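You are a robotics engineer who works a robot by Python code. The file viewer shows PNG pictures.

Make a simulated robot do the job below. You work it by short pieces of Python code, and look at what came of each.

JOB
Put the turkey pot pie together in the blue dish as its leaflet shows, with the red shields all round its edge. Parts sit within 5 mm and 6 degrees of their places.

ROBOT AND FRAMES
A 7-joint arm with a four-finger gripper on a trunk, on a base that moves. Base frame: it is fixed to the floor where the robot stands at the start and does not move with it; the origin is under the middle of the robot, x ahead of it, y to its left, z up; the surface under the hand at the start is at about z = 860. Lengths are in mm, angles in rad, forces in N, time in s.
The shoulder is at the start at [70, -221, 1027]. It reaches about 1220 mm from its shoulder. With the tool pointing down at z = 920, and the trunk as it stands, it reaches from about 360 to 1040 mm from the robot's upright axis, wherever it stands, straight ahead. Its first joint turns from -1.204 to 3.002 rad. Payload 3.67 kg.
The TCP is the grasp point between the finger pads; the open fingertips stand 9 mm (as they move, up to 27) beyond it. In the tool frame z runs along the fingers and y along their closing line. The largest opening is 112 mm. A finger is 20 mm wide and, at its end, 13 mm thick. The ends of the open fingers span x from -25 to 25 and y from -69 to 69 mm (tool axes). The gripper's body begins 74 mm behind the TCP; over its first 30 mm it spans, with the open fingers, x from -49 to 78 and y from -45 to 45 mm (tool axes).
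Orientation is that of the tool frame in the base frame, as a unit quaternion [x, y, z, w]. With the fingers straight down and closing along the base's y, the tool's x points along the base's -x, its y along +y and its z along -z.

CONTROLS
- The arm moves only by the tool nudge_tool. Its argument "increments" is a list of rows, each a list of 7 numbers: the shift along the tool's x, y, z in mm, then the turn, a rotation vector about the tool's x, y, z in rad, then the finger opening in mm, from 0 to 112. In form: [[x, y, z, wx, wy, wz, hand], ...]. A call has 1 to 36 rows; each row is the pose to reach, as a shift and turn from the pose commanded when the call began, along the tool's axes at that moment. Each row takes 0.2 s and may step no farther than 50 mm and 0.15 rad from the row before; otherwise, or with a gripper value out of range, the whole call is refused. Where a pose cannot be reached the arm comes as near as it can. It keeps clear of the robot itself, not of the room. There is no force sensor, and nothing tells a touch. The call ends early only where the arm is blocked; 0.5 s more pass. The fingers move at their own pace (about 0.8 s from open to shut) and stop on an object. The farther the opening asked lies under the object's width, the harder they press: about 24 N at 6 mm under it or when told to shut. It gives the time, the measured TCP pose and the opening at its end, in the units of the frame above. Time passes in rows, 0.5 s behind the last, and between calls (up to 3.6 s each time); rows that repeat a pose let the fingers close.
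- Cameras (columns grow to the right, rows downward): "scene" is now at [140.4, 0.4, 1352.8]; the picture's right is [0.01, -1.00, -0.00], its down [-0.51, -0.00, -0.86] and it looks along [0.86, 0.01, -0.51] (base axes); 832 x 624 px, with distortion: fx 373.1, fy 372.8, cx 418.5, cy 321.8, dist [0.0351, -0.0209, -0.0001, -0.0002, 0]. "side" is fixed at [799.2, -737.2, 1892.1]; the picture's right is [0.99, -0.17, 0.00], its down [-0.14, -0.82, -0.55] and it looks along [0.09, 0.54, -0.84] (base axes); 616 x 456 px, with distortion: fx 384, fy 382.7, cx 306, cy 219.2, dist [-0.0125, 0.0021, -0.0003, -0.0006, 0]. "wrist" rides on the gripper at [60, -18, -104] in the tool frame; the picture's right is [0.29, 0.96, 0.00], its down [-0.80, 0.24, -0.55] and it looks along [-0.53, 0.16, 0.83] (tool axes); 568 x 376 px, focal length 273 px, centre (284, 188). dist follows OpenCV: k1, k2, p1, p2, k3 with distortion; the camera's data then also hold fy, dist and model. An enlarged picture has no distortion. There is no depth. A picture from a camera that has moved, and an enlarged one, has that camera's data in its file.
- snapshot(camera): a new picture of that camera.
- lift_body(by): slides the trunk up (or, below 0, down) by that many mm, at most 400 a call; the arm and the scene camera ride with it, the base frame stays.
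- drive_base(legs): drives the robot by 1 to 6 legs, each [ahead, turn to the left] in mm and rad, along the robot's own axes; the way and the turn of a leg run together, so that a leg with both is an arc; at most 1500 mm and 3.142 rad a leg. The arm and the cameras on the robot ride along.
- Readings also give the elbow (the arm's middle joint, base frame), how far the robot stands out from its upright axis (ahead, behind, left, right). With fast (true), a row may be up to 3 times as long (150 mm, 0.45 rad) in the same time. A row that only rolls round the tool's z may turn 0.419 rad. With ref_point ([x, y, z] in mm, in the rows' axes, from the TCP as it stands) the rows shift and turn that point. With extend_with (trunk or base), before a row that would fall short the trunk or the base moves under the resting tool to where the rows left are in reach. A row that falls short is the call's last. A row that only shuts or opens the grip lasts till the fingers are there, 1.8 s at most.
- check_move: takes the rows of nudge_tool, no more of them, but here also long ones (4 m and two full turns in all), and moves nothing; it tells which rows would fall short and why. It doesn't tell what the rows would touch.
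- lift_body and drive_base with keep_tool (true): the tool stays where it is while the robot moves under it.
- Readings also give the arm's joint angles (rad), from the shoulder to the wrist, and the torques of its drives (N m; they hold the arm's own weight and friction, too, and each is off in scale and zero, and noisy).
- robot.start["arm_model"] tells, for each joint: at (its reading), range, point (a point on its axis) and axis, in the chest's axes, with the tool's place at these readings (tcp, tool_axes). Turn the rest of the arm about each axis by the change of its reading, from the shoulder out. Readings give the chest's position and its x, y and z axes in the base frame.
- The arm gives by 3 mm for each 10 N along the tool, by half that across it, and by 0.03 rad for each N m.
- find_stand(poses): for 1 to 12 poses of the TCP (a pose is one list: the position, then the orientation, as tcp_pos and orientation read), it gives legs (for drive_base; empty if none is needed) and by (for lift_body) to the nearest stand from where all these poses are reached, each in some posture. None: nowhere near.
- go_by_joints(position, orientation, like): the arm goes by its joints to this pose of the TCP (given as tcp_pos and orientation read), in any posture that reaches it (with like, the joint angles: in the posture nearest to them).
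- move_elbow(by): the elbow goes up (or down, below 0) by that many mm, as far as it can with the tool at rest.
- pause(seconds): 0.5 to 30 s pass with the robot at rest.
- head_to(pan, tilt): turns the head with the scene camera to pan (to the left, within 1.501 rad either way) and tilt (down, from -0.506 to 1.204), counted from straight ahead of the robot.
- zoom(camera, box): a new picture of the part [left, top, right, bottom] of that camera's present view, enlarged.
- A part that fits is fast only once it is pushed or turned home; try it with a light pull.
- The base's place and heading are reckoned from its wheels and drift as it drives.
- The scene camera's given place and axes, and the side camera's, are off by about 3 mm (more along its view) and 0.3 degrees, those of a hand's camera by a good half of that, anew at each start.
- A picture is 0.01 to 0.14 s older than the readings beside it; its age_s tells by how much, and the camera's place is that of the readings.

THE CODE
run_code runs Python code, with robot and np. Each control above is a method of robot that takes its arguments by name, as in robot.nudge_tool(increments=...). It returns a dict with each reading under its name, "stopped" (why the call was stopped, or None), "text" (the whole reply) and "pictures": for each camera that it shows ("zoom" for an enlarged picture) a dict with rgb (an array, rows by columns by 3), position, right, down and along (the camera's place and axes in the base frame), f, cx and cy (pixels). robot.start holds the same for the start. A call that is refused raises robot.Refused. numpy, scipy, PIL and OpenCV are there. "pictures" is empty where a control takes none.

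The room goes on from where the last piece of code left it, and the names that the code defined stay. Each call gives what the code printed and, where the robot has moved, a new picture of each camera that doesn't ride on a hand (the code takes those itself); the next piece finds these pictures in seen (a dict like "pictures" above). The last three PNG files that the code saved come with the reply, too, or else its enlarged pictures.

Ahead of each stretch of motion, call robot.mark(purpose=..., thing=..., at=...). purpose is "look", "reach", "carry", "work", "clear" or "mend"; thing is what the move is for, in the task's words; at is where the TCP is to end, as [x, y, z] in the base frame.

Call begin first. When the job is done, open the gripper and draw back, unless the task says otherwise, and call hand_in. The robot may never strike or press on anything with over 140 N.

Request:
begin()

```text
The code runs in /workdir/runs/start0.
clock: 0.0
tcp_pos: [586.9, -246.1, 1146.4]
orientation: [-0.001, 1.0, 0.0, 0.001]
finger_gap: 112.0
joint angles: [2.96, 0.578, 0.447, 1.958, -0.621, -1.319, 0.592]
joint torques: [29.25, -11.78, 7.23, -15.93, 0.08, -0.07, 0.02]
elbow: [182.0, -491.5, 1457.3]
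trunk travel left (down, up): [-475.0, 365.0]
robot x, y, heading: [1.7, 1.2, 0.005]
stands out: [647.0, 280.0, 300.0, 588.0]
chest position: [0.6, 0.2, 1027.9]
chest axes: [[1.0, 0.0, -0.0001], [0.0, 1.0, 0.0004], [0.0001, -0.0004, 1.0]]
head pan, tilt: [0.01, 0.532]
at 0 s; pictures: scene, side
```

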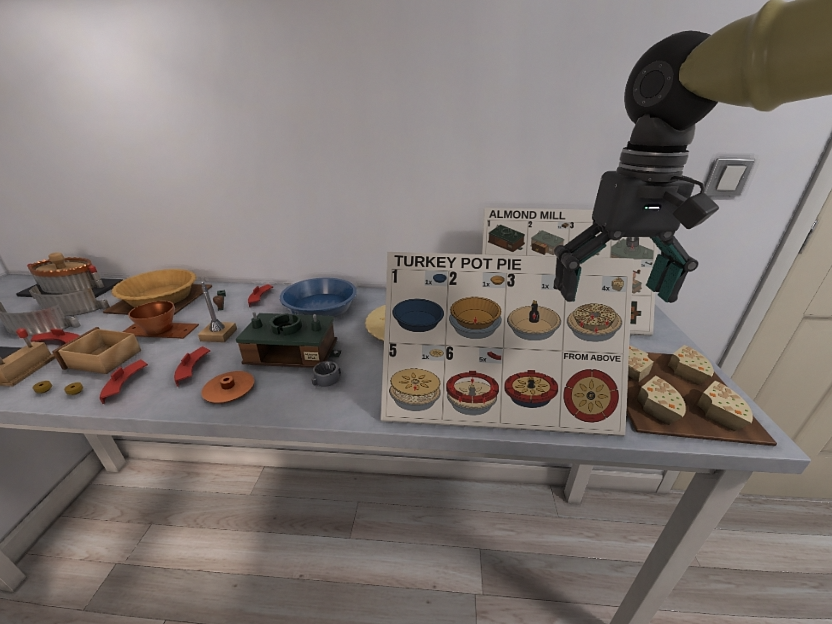

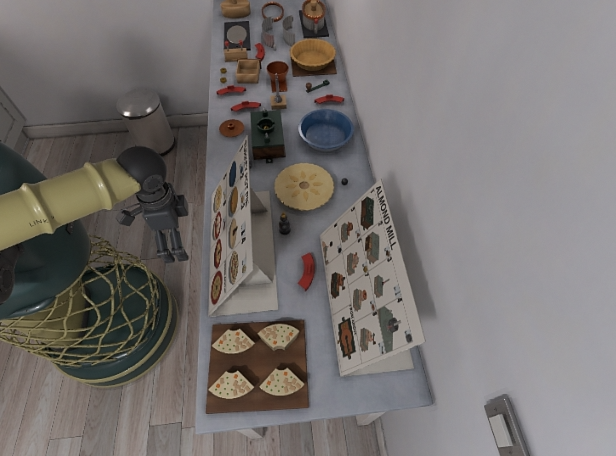

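```python
import json
print({k:v for k,v in robot.start.items() if k not in('pictures','text')})
from PIL import Image
z=robot.zoom(camera='scene',box=[375,245,635,440])
print(z['pictures']['zoom']['rgb'].shape, {k:v for k,v in z['pictures']['zoom'].items() if k!='rgb'})
Image.fromarray(z['pictures']['zoom']['rgb']).save('leaf.png')
```

```text
{'stopped': None, 'clock': 0.0, 'tcp_pos': [586.9, -246.1, 1146.4], 'orientation': [-0.001, 1.0, 0.0, 0.001], 'finger_gap': 112.0, 'joint angles': [2.96, 0.578, 0.447, 1.958, -0.621, -1.319, 0.592], 'joint torques': [29.25, -11.78, 7.23, -15.93, 0.08, -0.07, 0.02], 'elbow': [182.0, -491.5, 1457.3], 'trunk travel left (down, up)': [-475.0, 365.0], 'robot x, y, heading': [1.7, 1.2, 0.005], 'stands out': [647.0, 280.0, 300.0, 588.0], 'chest position': [0.6, 0.2, 1027.9], 'chest axes': [[1.0, 0.0, -0.0001], [0.0, 1.0, 0.0004], [0.0001, -0.0004, 1.0]], 'head pan, tilt': [0.01, 0.532], 'arm_model': {'at': [2.96008, 0.5784, 0.44715, 1.95861, -0.62081, -1.32017, 0.59184], 'range': [[-1.15192, 2.96706], [-0.40143, 2.56563], [-2.56563, 2.56563], [0.03491, 2.51327], [-2.86234, 2.86234], [-2.00713, 2.00713], [-3.00197, 3.00197]], 'point': [[69.9, -135.7, 0.2], [69.9, -221.0, 0.2], [93.4, -306.3, 128.7], [182.4, -491.9, 431.1], [323.8, -422.2, 422.0], [586.0, -245.3, 341.4], [586.1, -245.4, 286.4]], 'axis': [[0.0, -1.0, 0.0004], [0.9836, -0.0001, -0.1805], [0.1511, -0.5463, 0.8238], [-0.3363, 0.7553, 0.5626], [0.8034, 0.5418, -0.247], [0.5594, -0.8289, 0.0013], [0.0015, -0.0006, -1.0]], 'slides': [False, False, False, False, False, False, False], 'tcp': [586.4, -245.5, 119.9], 'tool_axes': [[-1.0, -0.0018, -0.0015], [-0.0018, 1.0, -0.0006], [0.0015, -0.0006, -1.0]]}}
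(627, 832, 3) {'position': array([1.4040e+02, 4.0000e-01, 1.3528e+03]), 'right': array([ 1.000e-02, -9.999e-01, -4.000e-04]), 'down': array([-0.5076, -0.0047, -0.8616]), 'along': array([ 0.8615,  0.0088, -0.5076]), 'f': 1202.9, 'cx': 140.1, 'cy': 247.3, 'age_s': 0.095}
at 0 s; pictures: leaf.png
```

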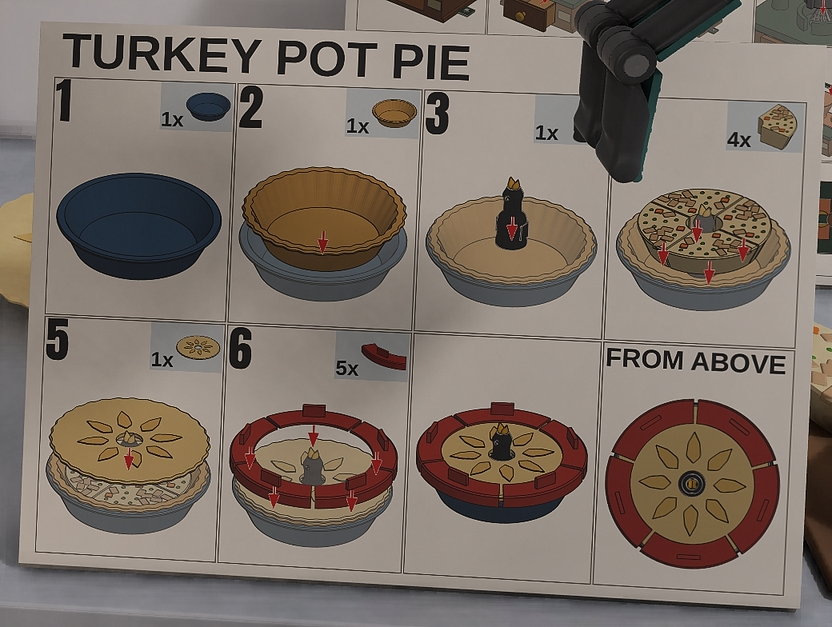

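```python
def Z(cam,box,name=None):
    z=robot.zoom(camera=cam,box=box)['pictures']['zoom']
    if name: Image.fromarray(z['rgb']).save(name)
    return z
a=Z('scene',[385,265,510,355],'l1.png')
b=Z('scene',[500,265,630,360],'l2.png')
c=Z('scene',[382,340,507,430],'l3.png')
```

```text
at 0 s; pictures: l1.png, l2.png, l3.png
```

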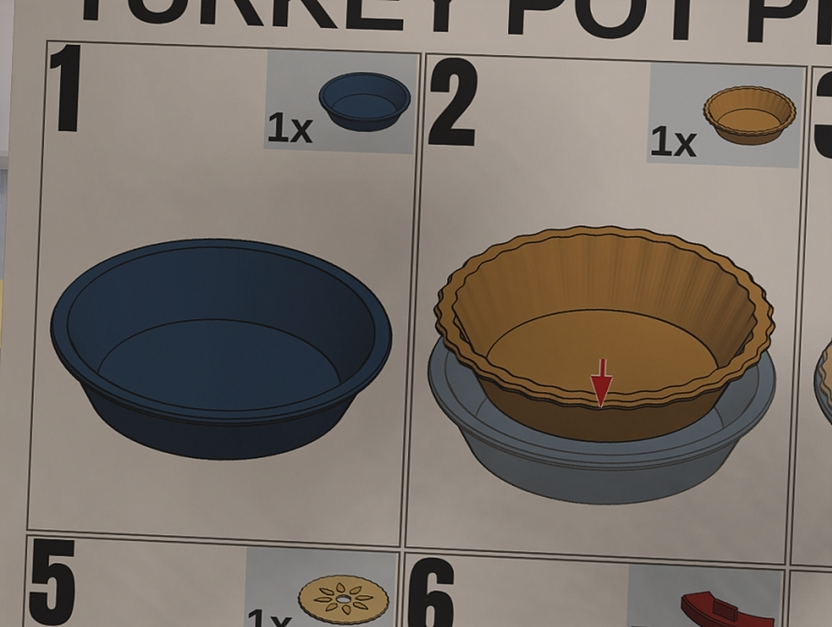

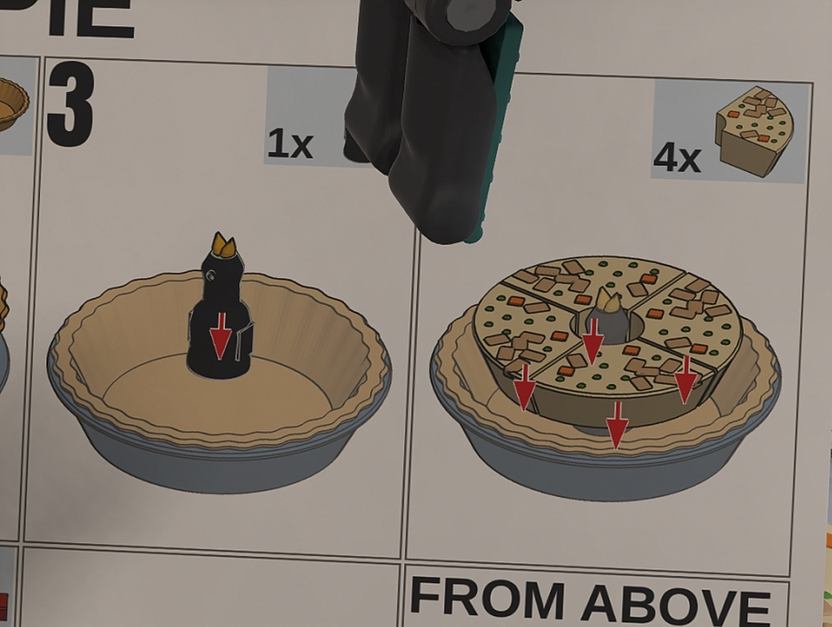

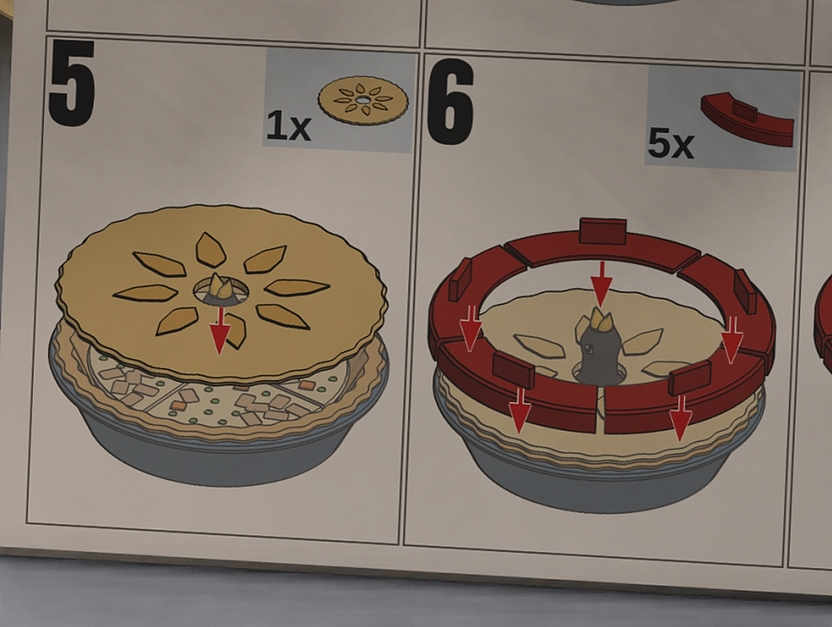

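```python
d=Z('scene',[500,345,630,435],'l4.png')
e=Z('side',[190,0,370,135],'s1.png')
f=Z('side',[220,100,400,235],'s2.png')
```

```text
at 0 s; pictures: l4.png, s1.png, s2.png
```

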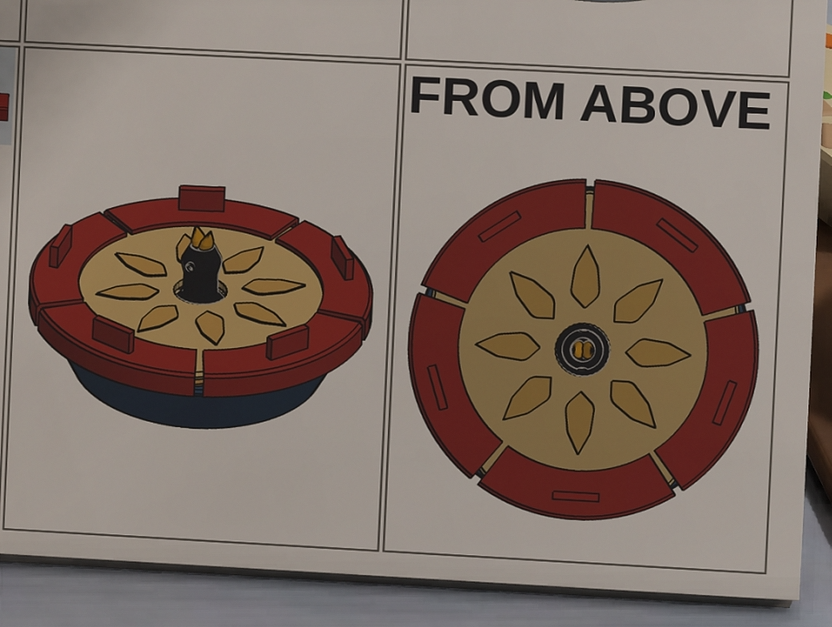

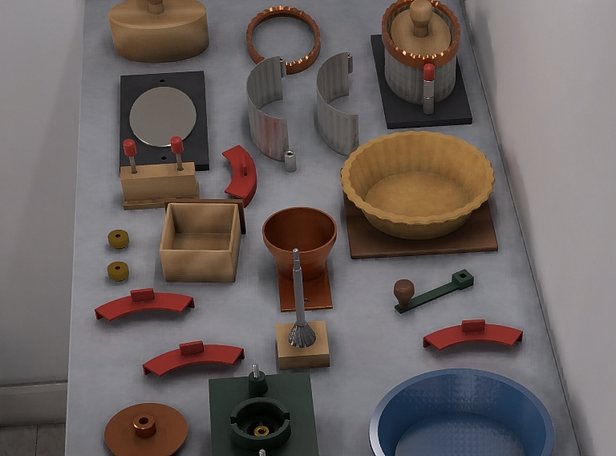

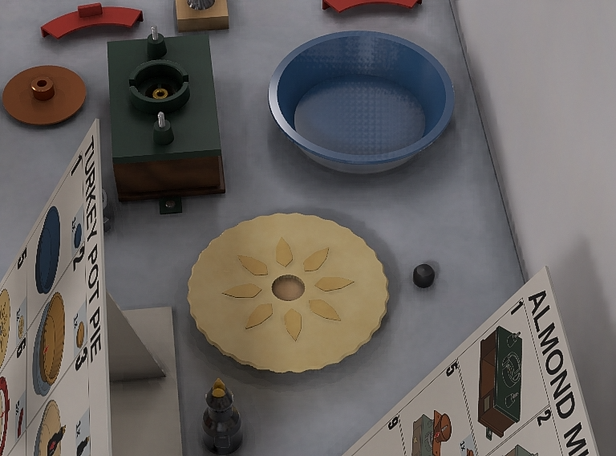

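```python
g=Z('side',[190,290,370,425],'s3.png')
h=Z('side',[240,170,360,300],'s4.png')
i=Z('scene',[610,320,790,455],'s5.png')
```

```text
at 0 s; pictures: s3.png, s4.png, s5.png
```

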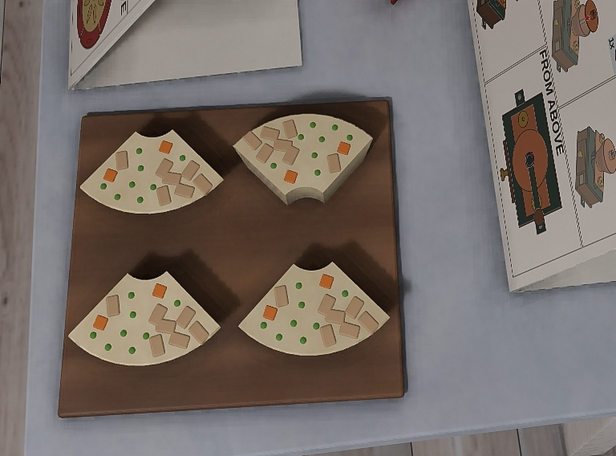

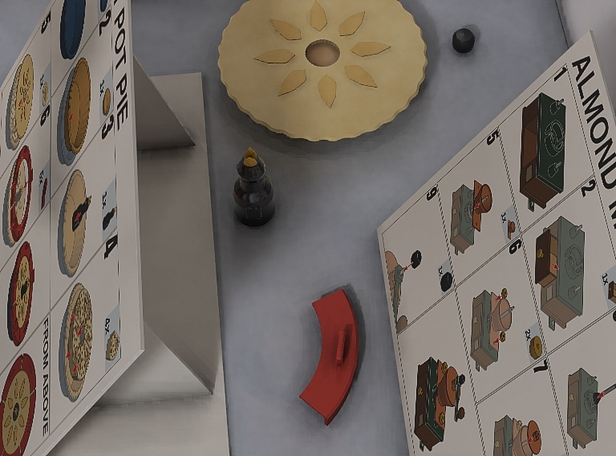

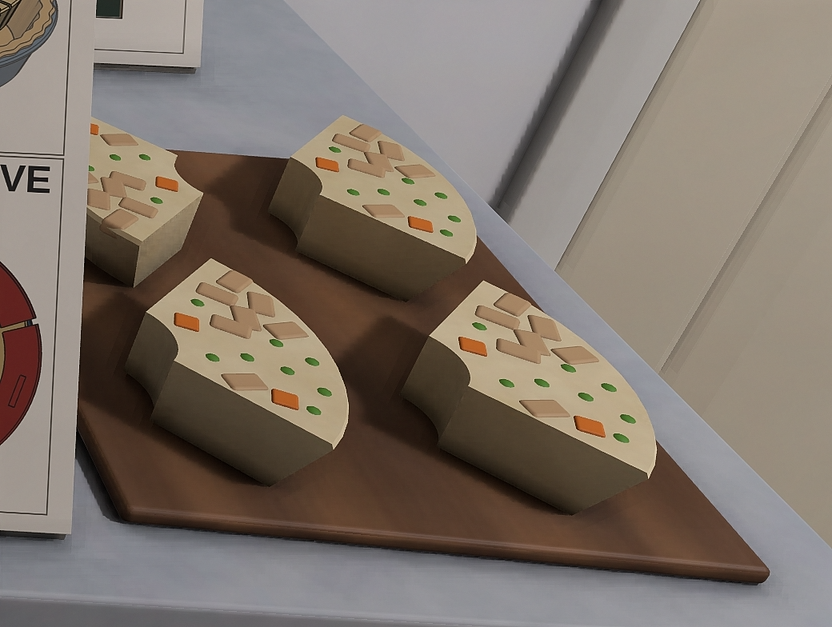

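```python
g=Z('scene',[0,240,210,410],'s3.png')
h=Z('scene',[200,255,400,405],'s4.png')
i=Z('scene',[90,245,230,350],'s5.png')
```

```text
at 0 s; pictures: s3.png, s4.png, s5.png
```

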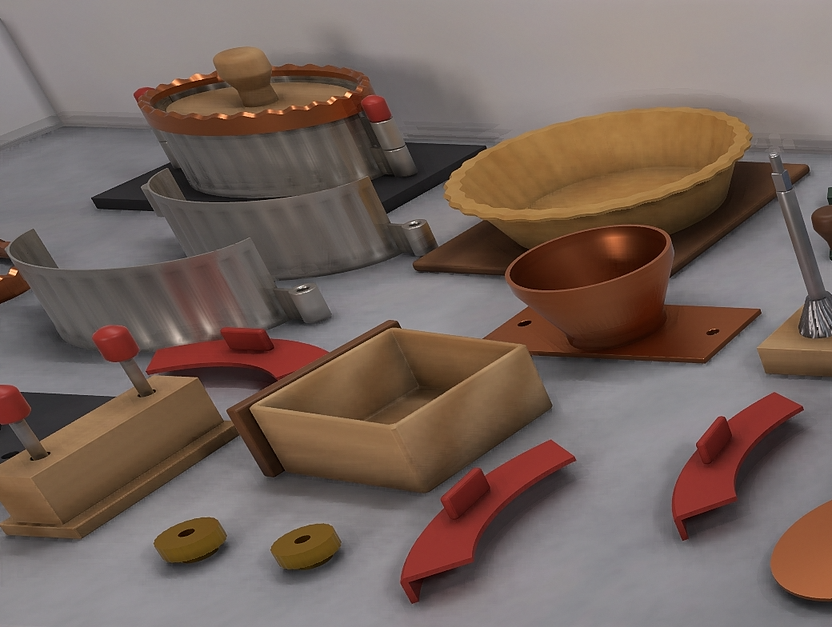

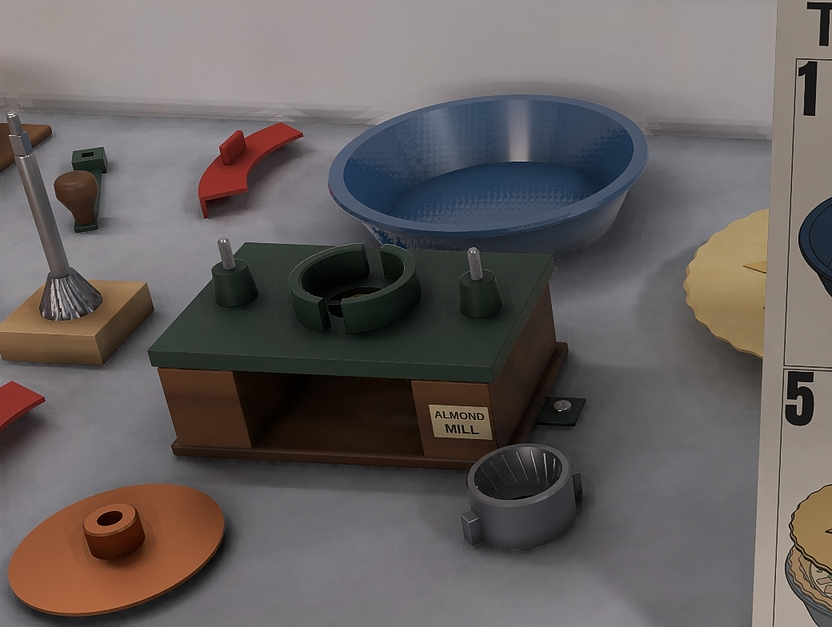

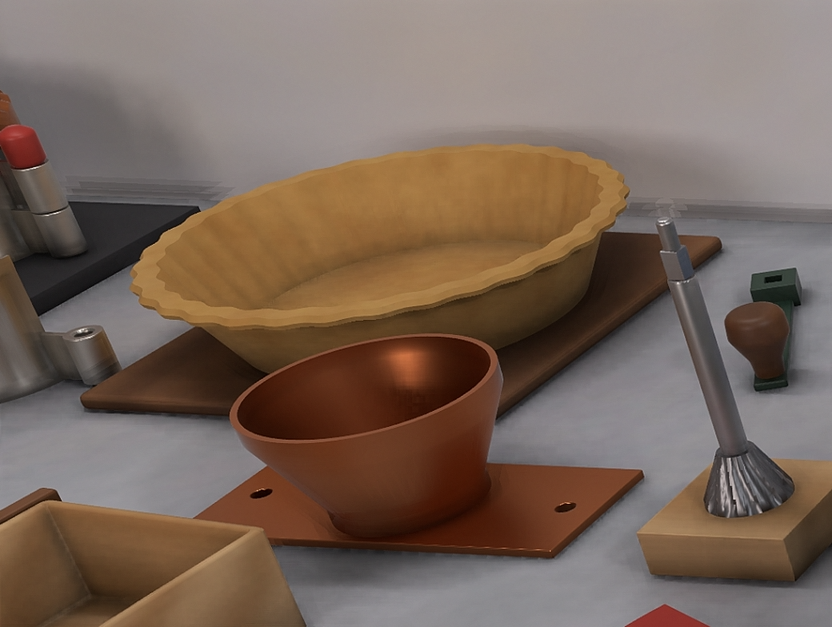

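```python
g=Z('scene',[530,150,730,320],'s3.png')
h=Z('side',[100,160,230,270],'s4.png')
w=robot.snapshot(camera='wrist')['pictures']['wrist']
Image.fromarray(w['rgb']).resize((1136,752)).save('s5.png')
print({k:v for k,v in w.items() if k!='rgb'})
print({k:{kk:vv for kk,vv in v.items() if kk!='rgb'} for k,v in robot.start['pictures'].items()})
```

```text
{'position': array([ 527.1, -264.2, 1250.4]), 'right': array([-0.2895,  0.9572,  0.002 ]), 'down': array([0.7965, 0.2397, 0.5551]), 'along': array([ 0.5309,  0.1623, -0.8318]), 'f': 273.3, 'cx': 284.0, 'cy': 188.0, 'age_s': 0.095}
{'scene': {'position': array([1.4040e+02, 4.0000e-01, 1.3528e+03]), 'right': array([ 1.000e-02, -9.999e-01, -4.000e-04]), 'down': array([-0.5076, -0.0047, -0.8616]), 'along': array([ 0.8615,  0.0088, -0.5076]), 'f': 373.1, 'cx': 418.5, 'cy': 321.8, 'fy': 372.8, 'dist': array([ 0.0351, -0.0209, -0.0001, -0.0002,  0.    ]), 'model': 'radial', 'age_s': 0.095}, 'wrist': {'position': array([ 527.1, -264.2, 1250.4]), 'right': array([-0.2895,  0.9572,  0.002 ]), 'down': array([0.7965, 0.2397, 0.5551]), 'along': array([ 0.5309,  0.1623, -0.8318]), 'f': 273.3, 'cx': 284.0, 'cy': 188.0, 'age_s': 0.095}, 'side': {'position': array([ 799.2, -737.2, 1892.1]), 'right': array([ 0.9858, -0.1678,  0.    ]), 'down': array([-0.1401, -0.8233, -0.55  ]), 'along': array([ 0.0923,  0.5422, -0.8351]), 'f': 384.0, 'cx': 306.0, 'cy': 219.2, 'fy': 382.7, 'dist': array([-0.0125,  0.0021, -0.0003, -0.0006,  0.    ]), 'model': 'radial', 'age_s': 0.079}}
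at 0 s; pictures: s3.png, s4.png, s5.png
```

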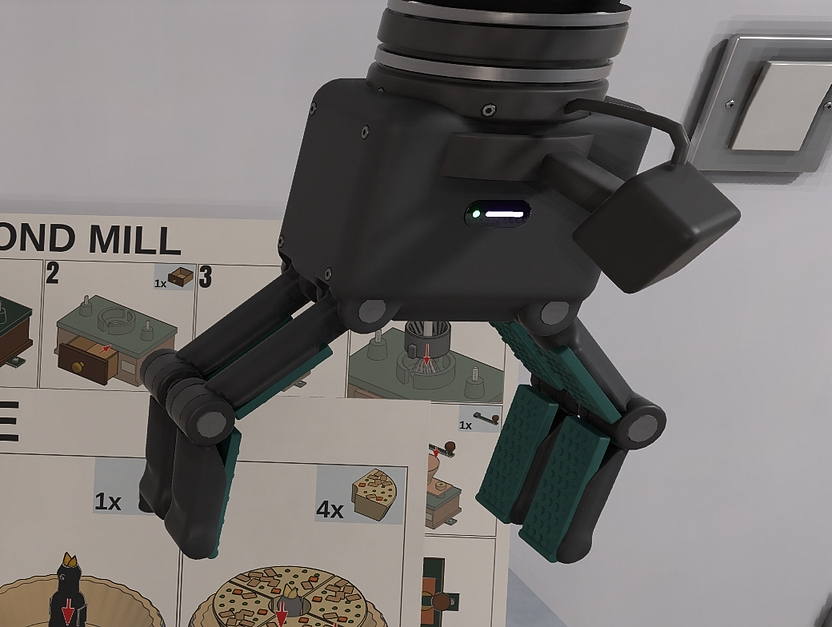

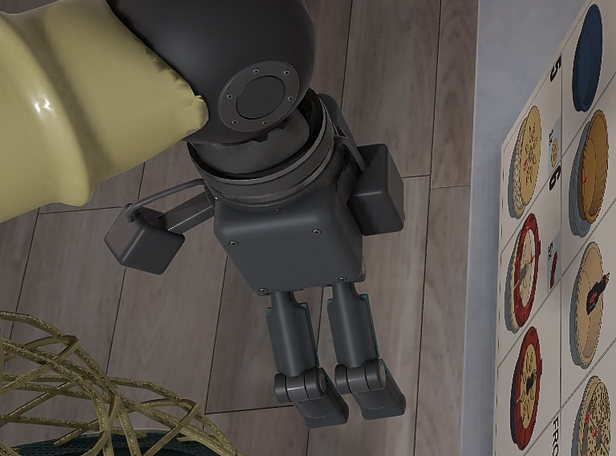

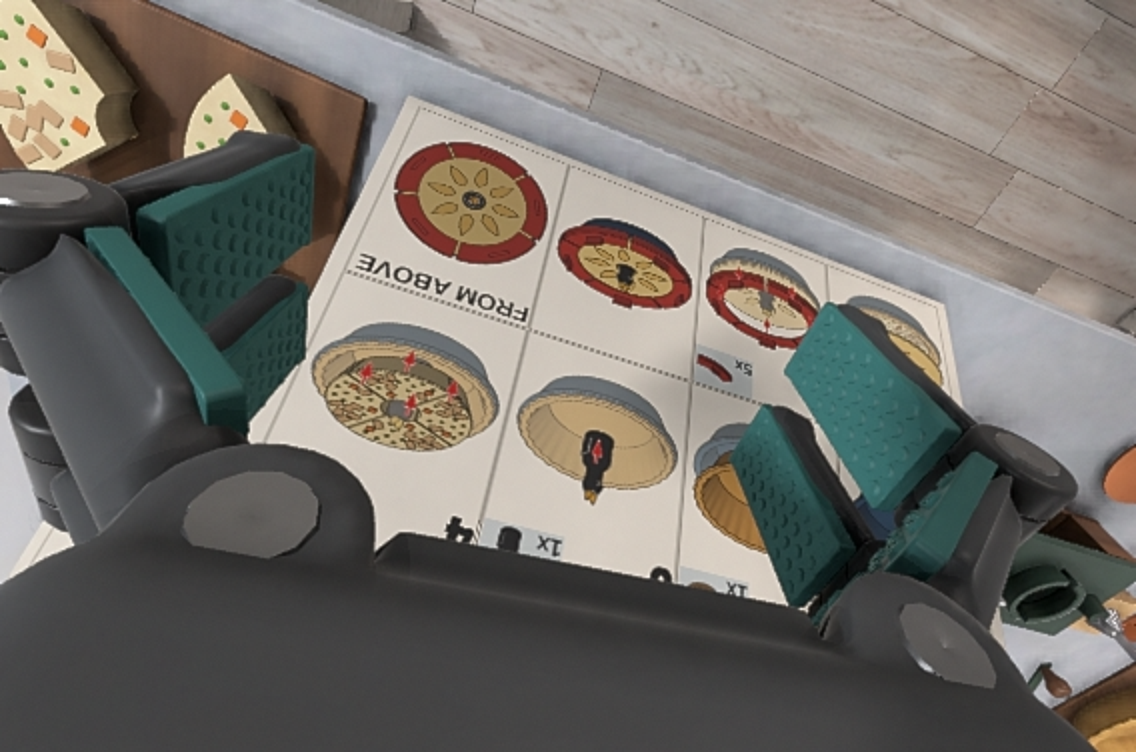

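```python
import cv2
from scipy.spatial.transform import Rotation as R
from scipy.optimize import least_squares
from PIL import ImageDraw
np.set_printoptions(precision=1,suppress=True,linewidth=150)
def ray(c,u,v):
    if 'dist' in c and c.get('dist') is not None:
        K=np.array([[c['f'],0,c['cx']],[0,c.get('fy',c['f']),c['cy']],[0,0,1]])
        x,y=cv2.undistortPoints(np.array([[[u,v]]],float),K,np.array(c['dist'],float))[0,0]
    else:
        x=(u-c['cx'])/c['f'];y=(v-c['cy'])/c['f']
    d=x*np.array(c['right'])+y*np.array(c['down'])+np.array(c['along'])
    return np.array(c['position'],float),d/np.linalg.norm(d)
def atz(c,u,v,z):
    o,d=ray(c,u,v);return o+d*(z-o[2])/d[2]
def proj(c,P):
    P=np.atleast_2d(np.array(P,float))-np.array(c['position'])
    x=P@np.array(c['right']);y=P@np.array(c['down']);z=P@np.array(c['along'])
    x=x/z;y=y/z
    if 'dist' in c and c.get('dist') is not None:
        k1,k2,p1,p2,k3=c['dist'];r2=x*x+y*y;s=1+k1*r2+k2*r2*r2+k3*r2**3
        x,y=x*s+2*p1*x*y+p2*(r2+2*x*x),y*s+p1*(r2+2*y*y)+2*p2*x*y
    return np.stack([c['f']*x+c['cx'],c.get('fy',c['f'])*y+c['cy']],1)
def tri(*obs):
    A=np.zeros((3,3));b=np.zeros(3);rs=[]
    for c,u,v in obs:
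        o,d=ray(c,u,v);M=np.eye(3)-np.outer(d,d);A+=M;b+=M@o;rs.append((o,M))
    p=np.linalg.solve(A,b)
    return p,[round(float(np.linalg.norm(M@(p-o))),1) for o,M in rs]
def show(c,name,curves=[],pts=[],scale=1):
    im=Image.fromarray(c['rgb']).convert('RGB')
    if scale!=1: im=im.resize((int(im.width*scale),int(im.height*scale)),Image.BICUBIC)
    d=ImageDraw.Draw(im)
    for cv in curves:
        q=(proj(c,cv)+0.5)*scale-0.5; d.line([tuple(x) for x in q],fill=(0,255,0),width=1)
    for p in pts:
        q=(proj(c,p)[0]+0.5)*scale-0.5; d.line([(q[0]-4,q[1]),(q[0]+4,q[1])],fill=(255,0,255)); d.line([(q[0],q[1]-4),(q[0],q[1]+4)],fill=(255,0,255))
    im.save(name)
def circ(c,r,z=None,a0=0,a1=2*np.pi,n=90):
    t=np.linspace(a0,a1,n);z=c[2] if z is None else z
    return np.stack([c[0]+r*np.cos(t),c[1]+r*np.sin(t),np.full(n,z)],1)
S0=robot.start['pictures']
dS=Z('scene',[270,260,370,335],'a.png')
dD=Z('side',[285,98,370,161],'b.png')
lD=Z('side',[262,155,350,220],'c.png')
```

```text
at 0 s; pictures: a.png, b.png, c.png
```

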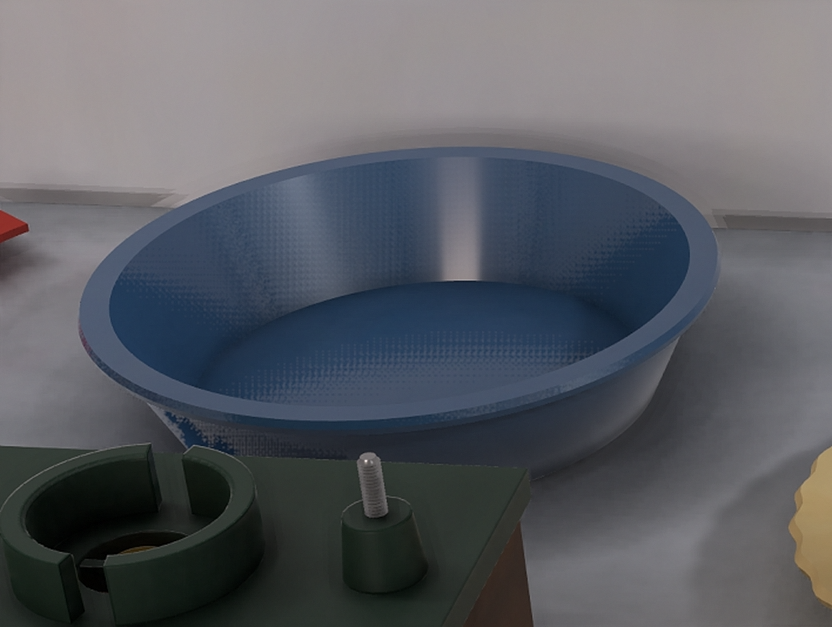

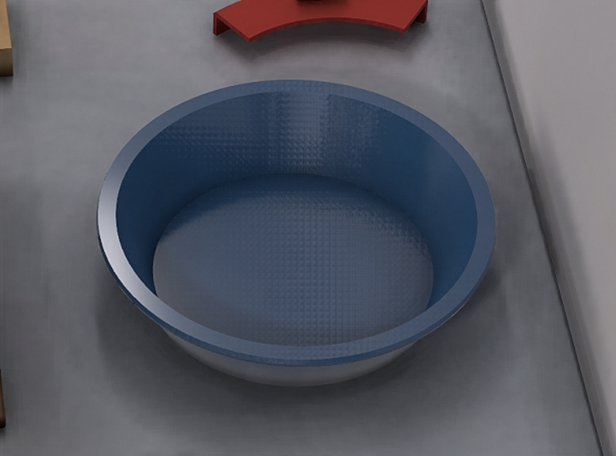

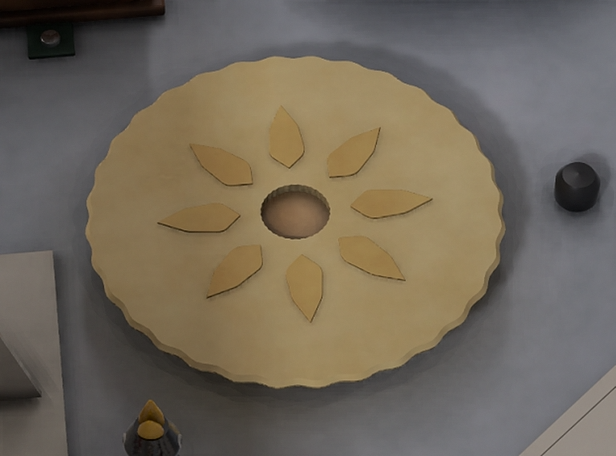

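```python
def fitcirc(obs,x0,fixz=None,fixr=None):
    def un(p):
        p=list(p)
        cx,cy=p[0],p[1];i=2
        z=fixz if fixz is not None else p[i]; i+= fixz is None
        r=fixr if fixr is not None else p[i]
        return cx,cy,z,r
    def res(p):
        cx,cy,z,r=un(p);out=[]
        for c,pts in obs:
            q=proj(c,circ([cx,cy,z],r,n=1441))
            for u,v in pts:
                P=atz(c,u,v,z); s=np.sign(np.hypot(P[0]-cx,P[1]-cy)-r)
                out.append(s*np.min(np.hypot(q[:,0]-u,q[:,1]-v))/c['f']*np.linalg.norm(P-c['position']))
        return np.array(out)
    p0=list(x0[:2])+([x0[2]] if fixz is None else [])+([x0[3]] if fixr is None else [])
    s=least_squares(res,p0,diff_step=1e-4)
    return np.array(un(s.x)),np.round(s.fun,1)
inS=[(109,310),(130,260),(200,212),(300,175),(450,156),(560,166),(650,201),(689,255),(660,310),(580,362),(450,405),(310,421),(200,404),(135,362)]
inD=[(116,215),(135,160),(200,108),(290,91),(380,106),(450,155),(477,220),(455,282),(390,329),(300,346),(200,325),(135,272)]
print(fitcirc([(dS,inS),(dD,inD)],[1000,250,910,100]))
print(fitcirc([(dS,inS)],[1000,250,910,100],fixz=910))
print(fitcirc([(dD,inD)],[1000,250,910,100],fixz=910))
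cS=Z('scene',[100,255,210,335],'a.png')
cD=Z('side',[275,25,355,85],'b.png')
lS=Z('scene',[345,290,410,350],'c.png')
```

```text
(array([1046. ,  281.4,  908.9,   91.6]), array([-3.8, -1.9, -1.1,  0.2,  0.5,  0.3,  0.3,  2.4,  1.6,  1.4,  2.5,  3.8,  2.8, -1.6, -0.5,  0.3,  2.2,  2.1,  2.6,  1.1, -0.2, -1.7, -2.2,
       -2.1, -1.7, -1.7]))
(array([1041.7,  277.9,  910. ,   91.6]), array([-1.8,  0.2,  0.6,  1.4,  1.3,  0.6, -0.5, -0.3, -1.1, -0.7,  0.9,  2.7,  2.2, -1.4]))
(array([1046.5,  283.3,  910. ,   91.3]), array([-0.2, -0.7,  0.4,  0.1,  0.6, -0.3, -0.2, -0.2, -0.1,  0.3,  0.5, -0. ]))
at 0 s; pictures: a.png, b.png, c.png
```

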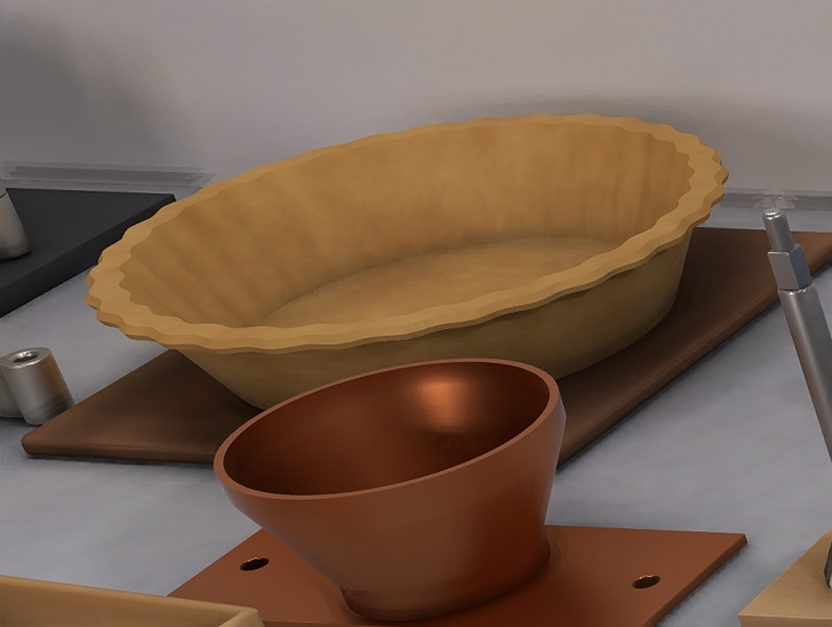

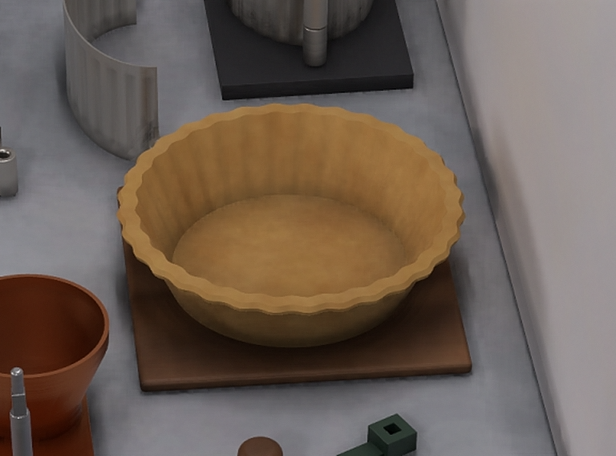

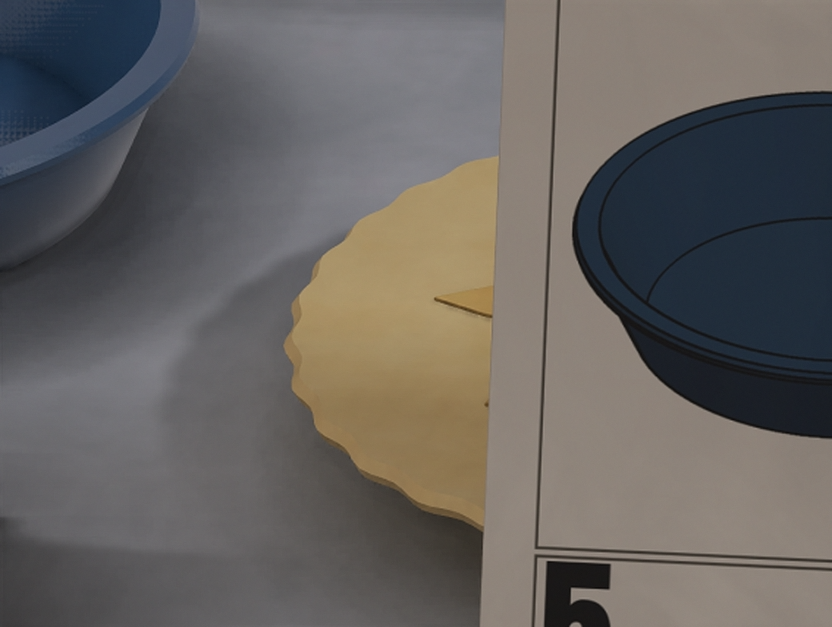

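```python
import time
sc,sd,wr=S0['scene'],S0['side'],S0['wrist']
print('leaf tip',tri((lS,435,298),(lD,281,107)))
lidD=[(86,215),(100,160),(135,112),(200,72),(290,56),(380,72),(450,110),(492,165),(505,220),(490,282),(440,342),(370,372),(295,382),(215,368),(140,325),(100,270)]
lidS=[(498,156),(415,184),(355,222),(318,268),(298,310),(295,360),(316,425),(360,470),(420,500),(480,520)]
print('lid',fitcirc([(lD,lidD),(lS,lidS)],[930,80,885,95]))
crS=[(88,280),(125,232),(220,181),(340,144),(450,122),(560,114),(660,126),(724,165),(708,208),(630,252),(500,305),(380,335),(270,347),(160,340),(100,313)]
crD=[(119,205),(140,155),(200,119),(285,104),(370,115),(435,152),(464,212),(440,258),(380,295),(295,309),(210,299),(145,258)]
print('crust',fitcirc([(cS,crS),(cD,crD)],[1040,700,915,98]))
print('crust S',fitcirc([(cS,crS)],[1040,700,915,98],fixz=915))
print('crust D',fitcirc([(cD,crD)],[1040,700,915,98],fixz=915))
print('board corner',tri((cS,25,445),(cD,120,190)), tri((cS,556,462),(cD,141,386)))
for n,a,b in [('leaf TL',(388,253),(248,136)),('leaf TR',(634,259),(246,283)),('leaf BR',(626,435),(209,316)),('alm TL',(484,208),(380,179)),('alm BR',(654,334),(340,375)),('tableFR',(811,459),(195,433)),('boardFR',(776,443),(206,412))]:
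    print(n,tri((sc,*a),(sd,*b)))
for p in [(195,433),(204,200),(212,20),(434,404),(370,170),(335,40),(249,192),(270,192),(277,310),(425,342),(414,368)]:
    print(p,atz(sd,*p,860))
```

```text
leaf tip (array([929.1, 105. , 898. ]), [1.4, 1.4])
lid (array([925.9,  41.9, 895.5,  97.6]), array([ 1.4,  1.9,  2.7,  2.6,  1.5,  0.5,  1.2,  1.1,  1.3,  1.1,  1.4, -0.7, -1.3, -1.8, -1.6, -1. , -1.9, -1. , -1.4, -3.1, -3.6, -3.2,  0.1,
        1.4,  1.1,  0.9]))
crust (array([1079.2,  732.2,  920.5,   97.6]), array([-2.7, -1. , -0.4, -0.6, -0.2, -0.4, -1.6,  1.9,  3. , -0.5,  0.9,  2.1,  2.1,  1.1, -1.5,  0.3,  2.3,  2.1,  2.1,  2.4,  0.7, -0.1, -2.2,
       -2. , -2. , -0.4, -2.1]))
crust S (array([1089.9,  739.1,  915. ,   98.8]), array([-0.8,  0.6,  1. ,  0.5,  0.7,  0.3, -1.5,  0.1,  1.2, -2. , -0.4,  1.2,  1.3,  0.7, -1. ]))
crust D (array([1081.1,  743.7,  915. ,   98.3]), array([-0.2,  0.6,  0.1,  0.2,  0.5, -0.6,  0.3, -0.5, -0.1, -0. ,  1.5, -0.9]))
board corner (array([994.1, 830.5, 875.8]), [1.5, 1.5]) (array([977.8, 638.2, 879.9]), [2.2, 2.2])
leaf TL (array([ 770.8,   61.9, 1123.8]), [1.8, 1.8])
leaf TR (array([ 735.2, -365.5, 1118.5]), [13.1, 13.1])
leaf BR (array([ 595.2, -342.9,  866.4]), [2.0, 2.0])
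alm TL (array([1091.2, -151.6, 1125. ]), [2.5, 2.5])
alm BR (array([ 915.1, -555.4,  867.7]), [4.1, 4.1])
tableFR (array([ 553.3, -620.8,  858.9]), [0.2, 0.2])
boardFR (array([ 580.8, -581.4,  865.7]), [0.9, 0.9])
(195, 433) [ 553.4 -621.1  860. ]
(204, 200) [591.3  65.6 860. ]
(212, 20) [ 655.2 1171.5  860. ]
(434, 404) [1131.4 -656.3  860. ]
(370, 170) [1170.2  100.1  860. ]
(335, 40) [1215.7  901.3  860. ]
(249, 192) [742.1  74.  860. ]
(270, 192) [812.   62.1 860. ]
(277, 310) [ 782.7 -353.1  860. ]
(425, 342) [1159.9 -507.8  860. ]
(414, 368) [1109.9 -566.5  860. ]
at 0 s; pictures: none, as the robot has not moved
```

```python
fS=Z('scene',[630,335,770,440],'a.png')
fD=Z('side',[200,315,315,405],'b.png')
bD=Z('side',[255,200,315,245],'c.png')
```

```text
at 0 s; pictures: a.png, b.png, c.png
```

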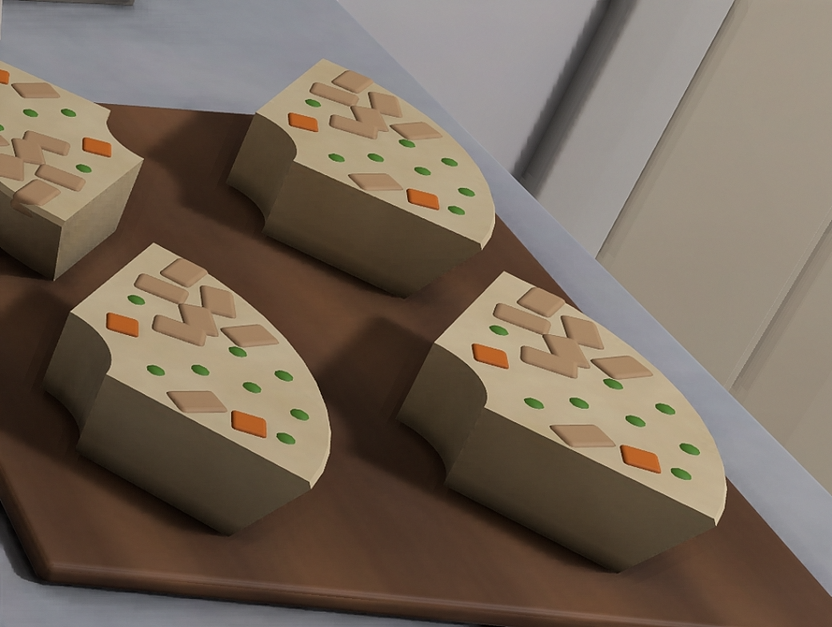

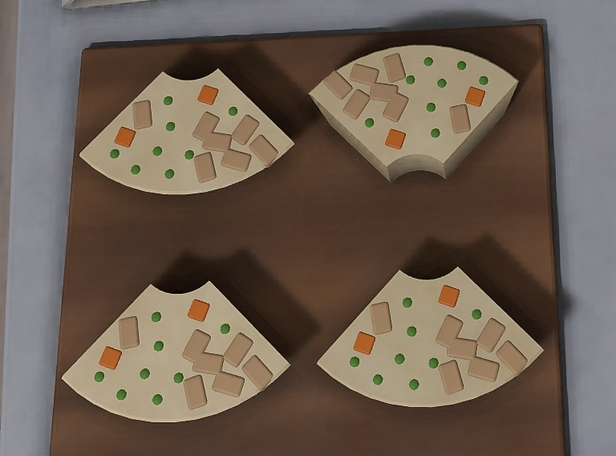

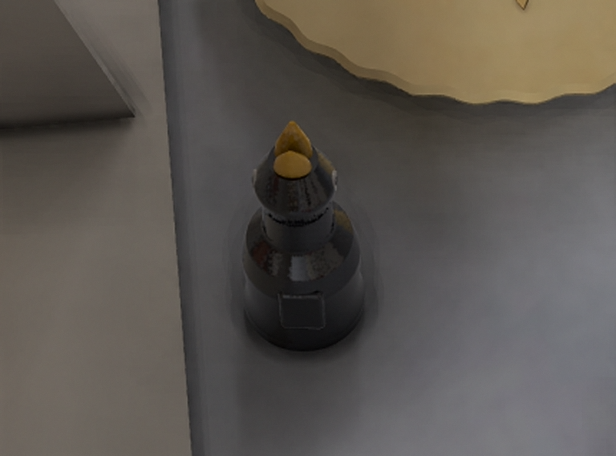

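```python
# fillings: scene px / side px
F={'F1':dict(oa=((312,489),(79,155)),ia=((107,374),(162,71)),ib=((71,312),(218,68)),ob=((154,243),(294,144))),
   'F2':dict(oa=((716,525),(62,378)),ia=((486,407),(150,285)),ib=((435,342),(210,281)),ob=((505,271),(290,364))),
   'F3':dict(oa=((482,250),(317,363)),ia=((294,162),(400,270)),ib=((256,112),(459,267)),ob=((324,59),(543,350)))}
FP={}
for k,v in F.items():
    FP[k]={}
    for n,(a,b) in v.items():
        p,e=tri((fS,*a),(fD,*b));FP[k][n]=p;print(k,n,p,e)
    q=FP[k];print(' chord',np.linalg.norm(q['oa']-q['ob']),'inner',np.linalg.norm(q['ia']-q['ib']),'side',np.linalg.norm(q['oa']-q['ia']),np.linalg.norm(q['ob']-q['ib']))
print('F4',tri((fS,143,160),(fD,387,166)),tri((fS,107,109),(fD,443,164)),tri((fS,63,224),(fD,308,93)))
print('F4 bottom',tri((fS,54,279),(fD,325,115)))
for p in [(229,535),(78,446),(617,572),(446,484),(399,413)]: print(p,atz(fS,*p,868))
print('bird base',fitcirc([(bD,[(244,300),(255,326),(280,344),(305,350),(335,343),(357,322),(363,300)])],[850,-100,860,17],fixz=861))
```

```text
F1 oa [ 606.6 -433.7  896.7] [0.8, 0.8]
F1 ia [ 651.  -398.5  899.1] [1.0, 1.0]
F1 ib [ 679.6 -402.   898.8] [1.3, 1.3]
F1 ob [ 715.  -446.9  897.4] [0.9, 0.9]
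 chord 109.2096093902598 inner 28.810169363865032 side 56.700383344662775 57.17634744955578
F2 oa [ 594.8 -537.8  895.6] [0.6, 0.6]
F2 ia [ 639.  -503.   897.8] [0.7, 0.7]
F2 ib [ 667.9 -506.3  897.6] [1.1, 1.1]
F2 ob [ 702.9 -550.6  896.8] [1.2, 1.2]
 chord 108.80851635994306 inner 29.062777907092837 side 56.301713654942134 56.459357208274554
F3 oa [ 715.5 -552.1  895.2] [1.3, 1.3]
F3 ia [ 760.1 -517.1  897. ] [1.6, 1.6]
F3 ib [ 789.  -520.7  897.2] [1.6, 1.6]
F3 ob [ 823.6 -565.1  896.4] [1.6, 1.6]
 chord 108.82922698806975 inner 29.08418363075029 side 56.71877681711329 56.249846192488135
F4 (array([ 760. , -466.3,  897.6]), [1.6, 1.6]) (array([ 788.7, -469.5,  897.8]), [0.8, 0.8]) (array([ 724.5, -422.3,  897.6]), [1.1, 1.1])
F4 bottom (array([ 729.4, -428.2,  871.6]), [2.4, 2.4])
(229, 535) [ 616.5 -426.7  868. ]
(78, 446) [ 652.7 -401.2  868. ]
(617, 572) [ 603.3 -529.1  868. ]
(446, 484) [ 637.7 -502.7  868. ]
(399, 413) [ 668.1 -507.8  868. ]
bird base (array([840.3, -95.1, 861. ,  18.6]), array([ 0.4, -0.4, -0.4,  0.2,  0.4,  0.1, -0.3]))
at 0 s; pictures: none, as the robot has not moved
```

```python
def height_at(c,u,v,xy):
    o,d=ray(c,u,v);t=np.dot(np.array(xy)-o[:2],d[:2])/np.dot(d[:2],d[:2]);return o+t*d
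for n,p in [('tip far',(293,122)),('tip near',(292,151)),('eye L',(255,178)),('eye R',(336,178)),('neckL',(264,215)),('neckR',(332,215)),('shL',(243,252)),('shR',(360,252))]:
    print(n,height_at(bD,*p,[840.3,-95.1]))
arc=[(62,378),(90,403),(125,418),(170,422),(215,415),(255,396),(290,364)]
print('F2 arc',fitcirc([(fD,arc)],[655,-488,897,77],fixz=897))
for p in [(62,378),(150,285),(210,281),(290,364),(180,294)]: print(atz(fD,*p,897))
sS=Z('scene',[90,335,220,415],'a.png')
sD=Z('side',[205,72,275,122],'b.png')
eD=Z('side',[280,245,335,297],'c.png')
print(robot.check_move(increments=[[0,100,-100,0,0,0,112]]))
```

```text
tip far [841.4 -95.2 958.7]
tip near [840.4 -95.1 943.7]
eye L [828.7 -94.6 931.4]
eye R [852.7 -96.1 927.7]
neckL [830.3 -94.6 910.9]
neckR [850.7 -95.9 907.6]
shL [822.7 -94.5 891.8]
shR [858.4 -96.8 886. ]
F2 arc (array([ 655.9, -489.7,  897. ,   77.2]), array([-0.2,  0.5,  0.2, -0.6,  0.1,  0.4, -0.4]))
[ 595.6 -537.7  897. ]
[ 639.4 -502.3  897. ]
[ 668.6 -505.4  897. ]
[ 703.8 -549.8  897. ]
[ 653.7 -509.   897. ]
{'stopped': None, 'text': 'every row is in reach', 'every row is in reach': '', 'pictures': {}}
at 0 s; pictures: scene, side, a.png, b.png, c.png
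```

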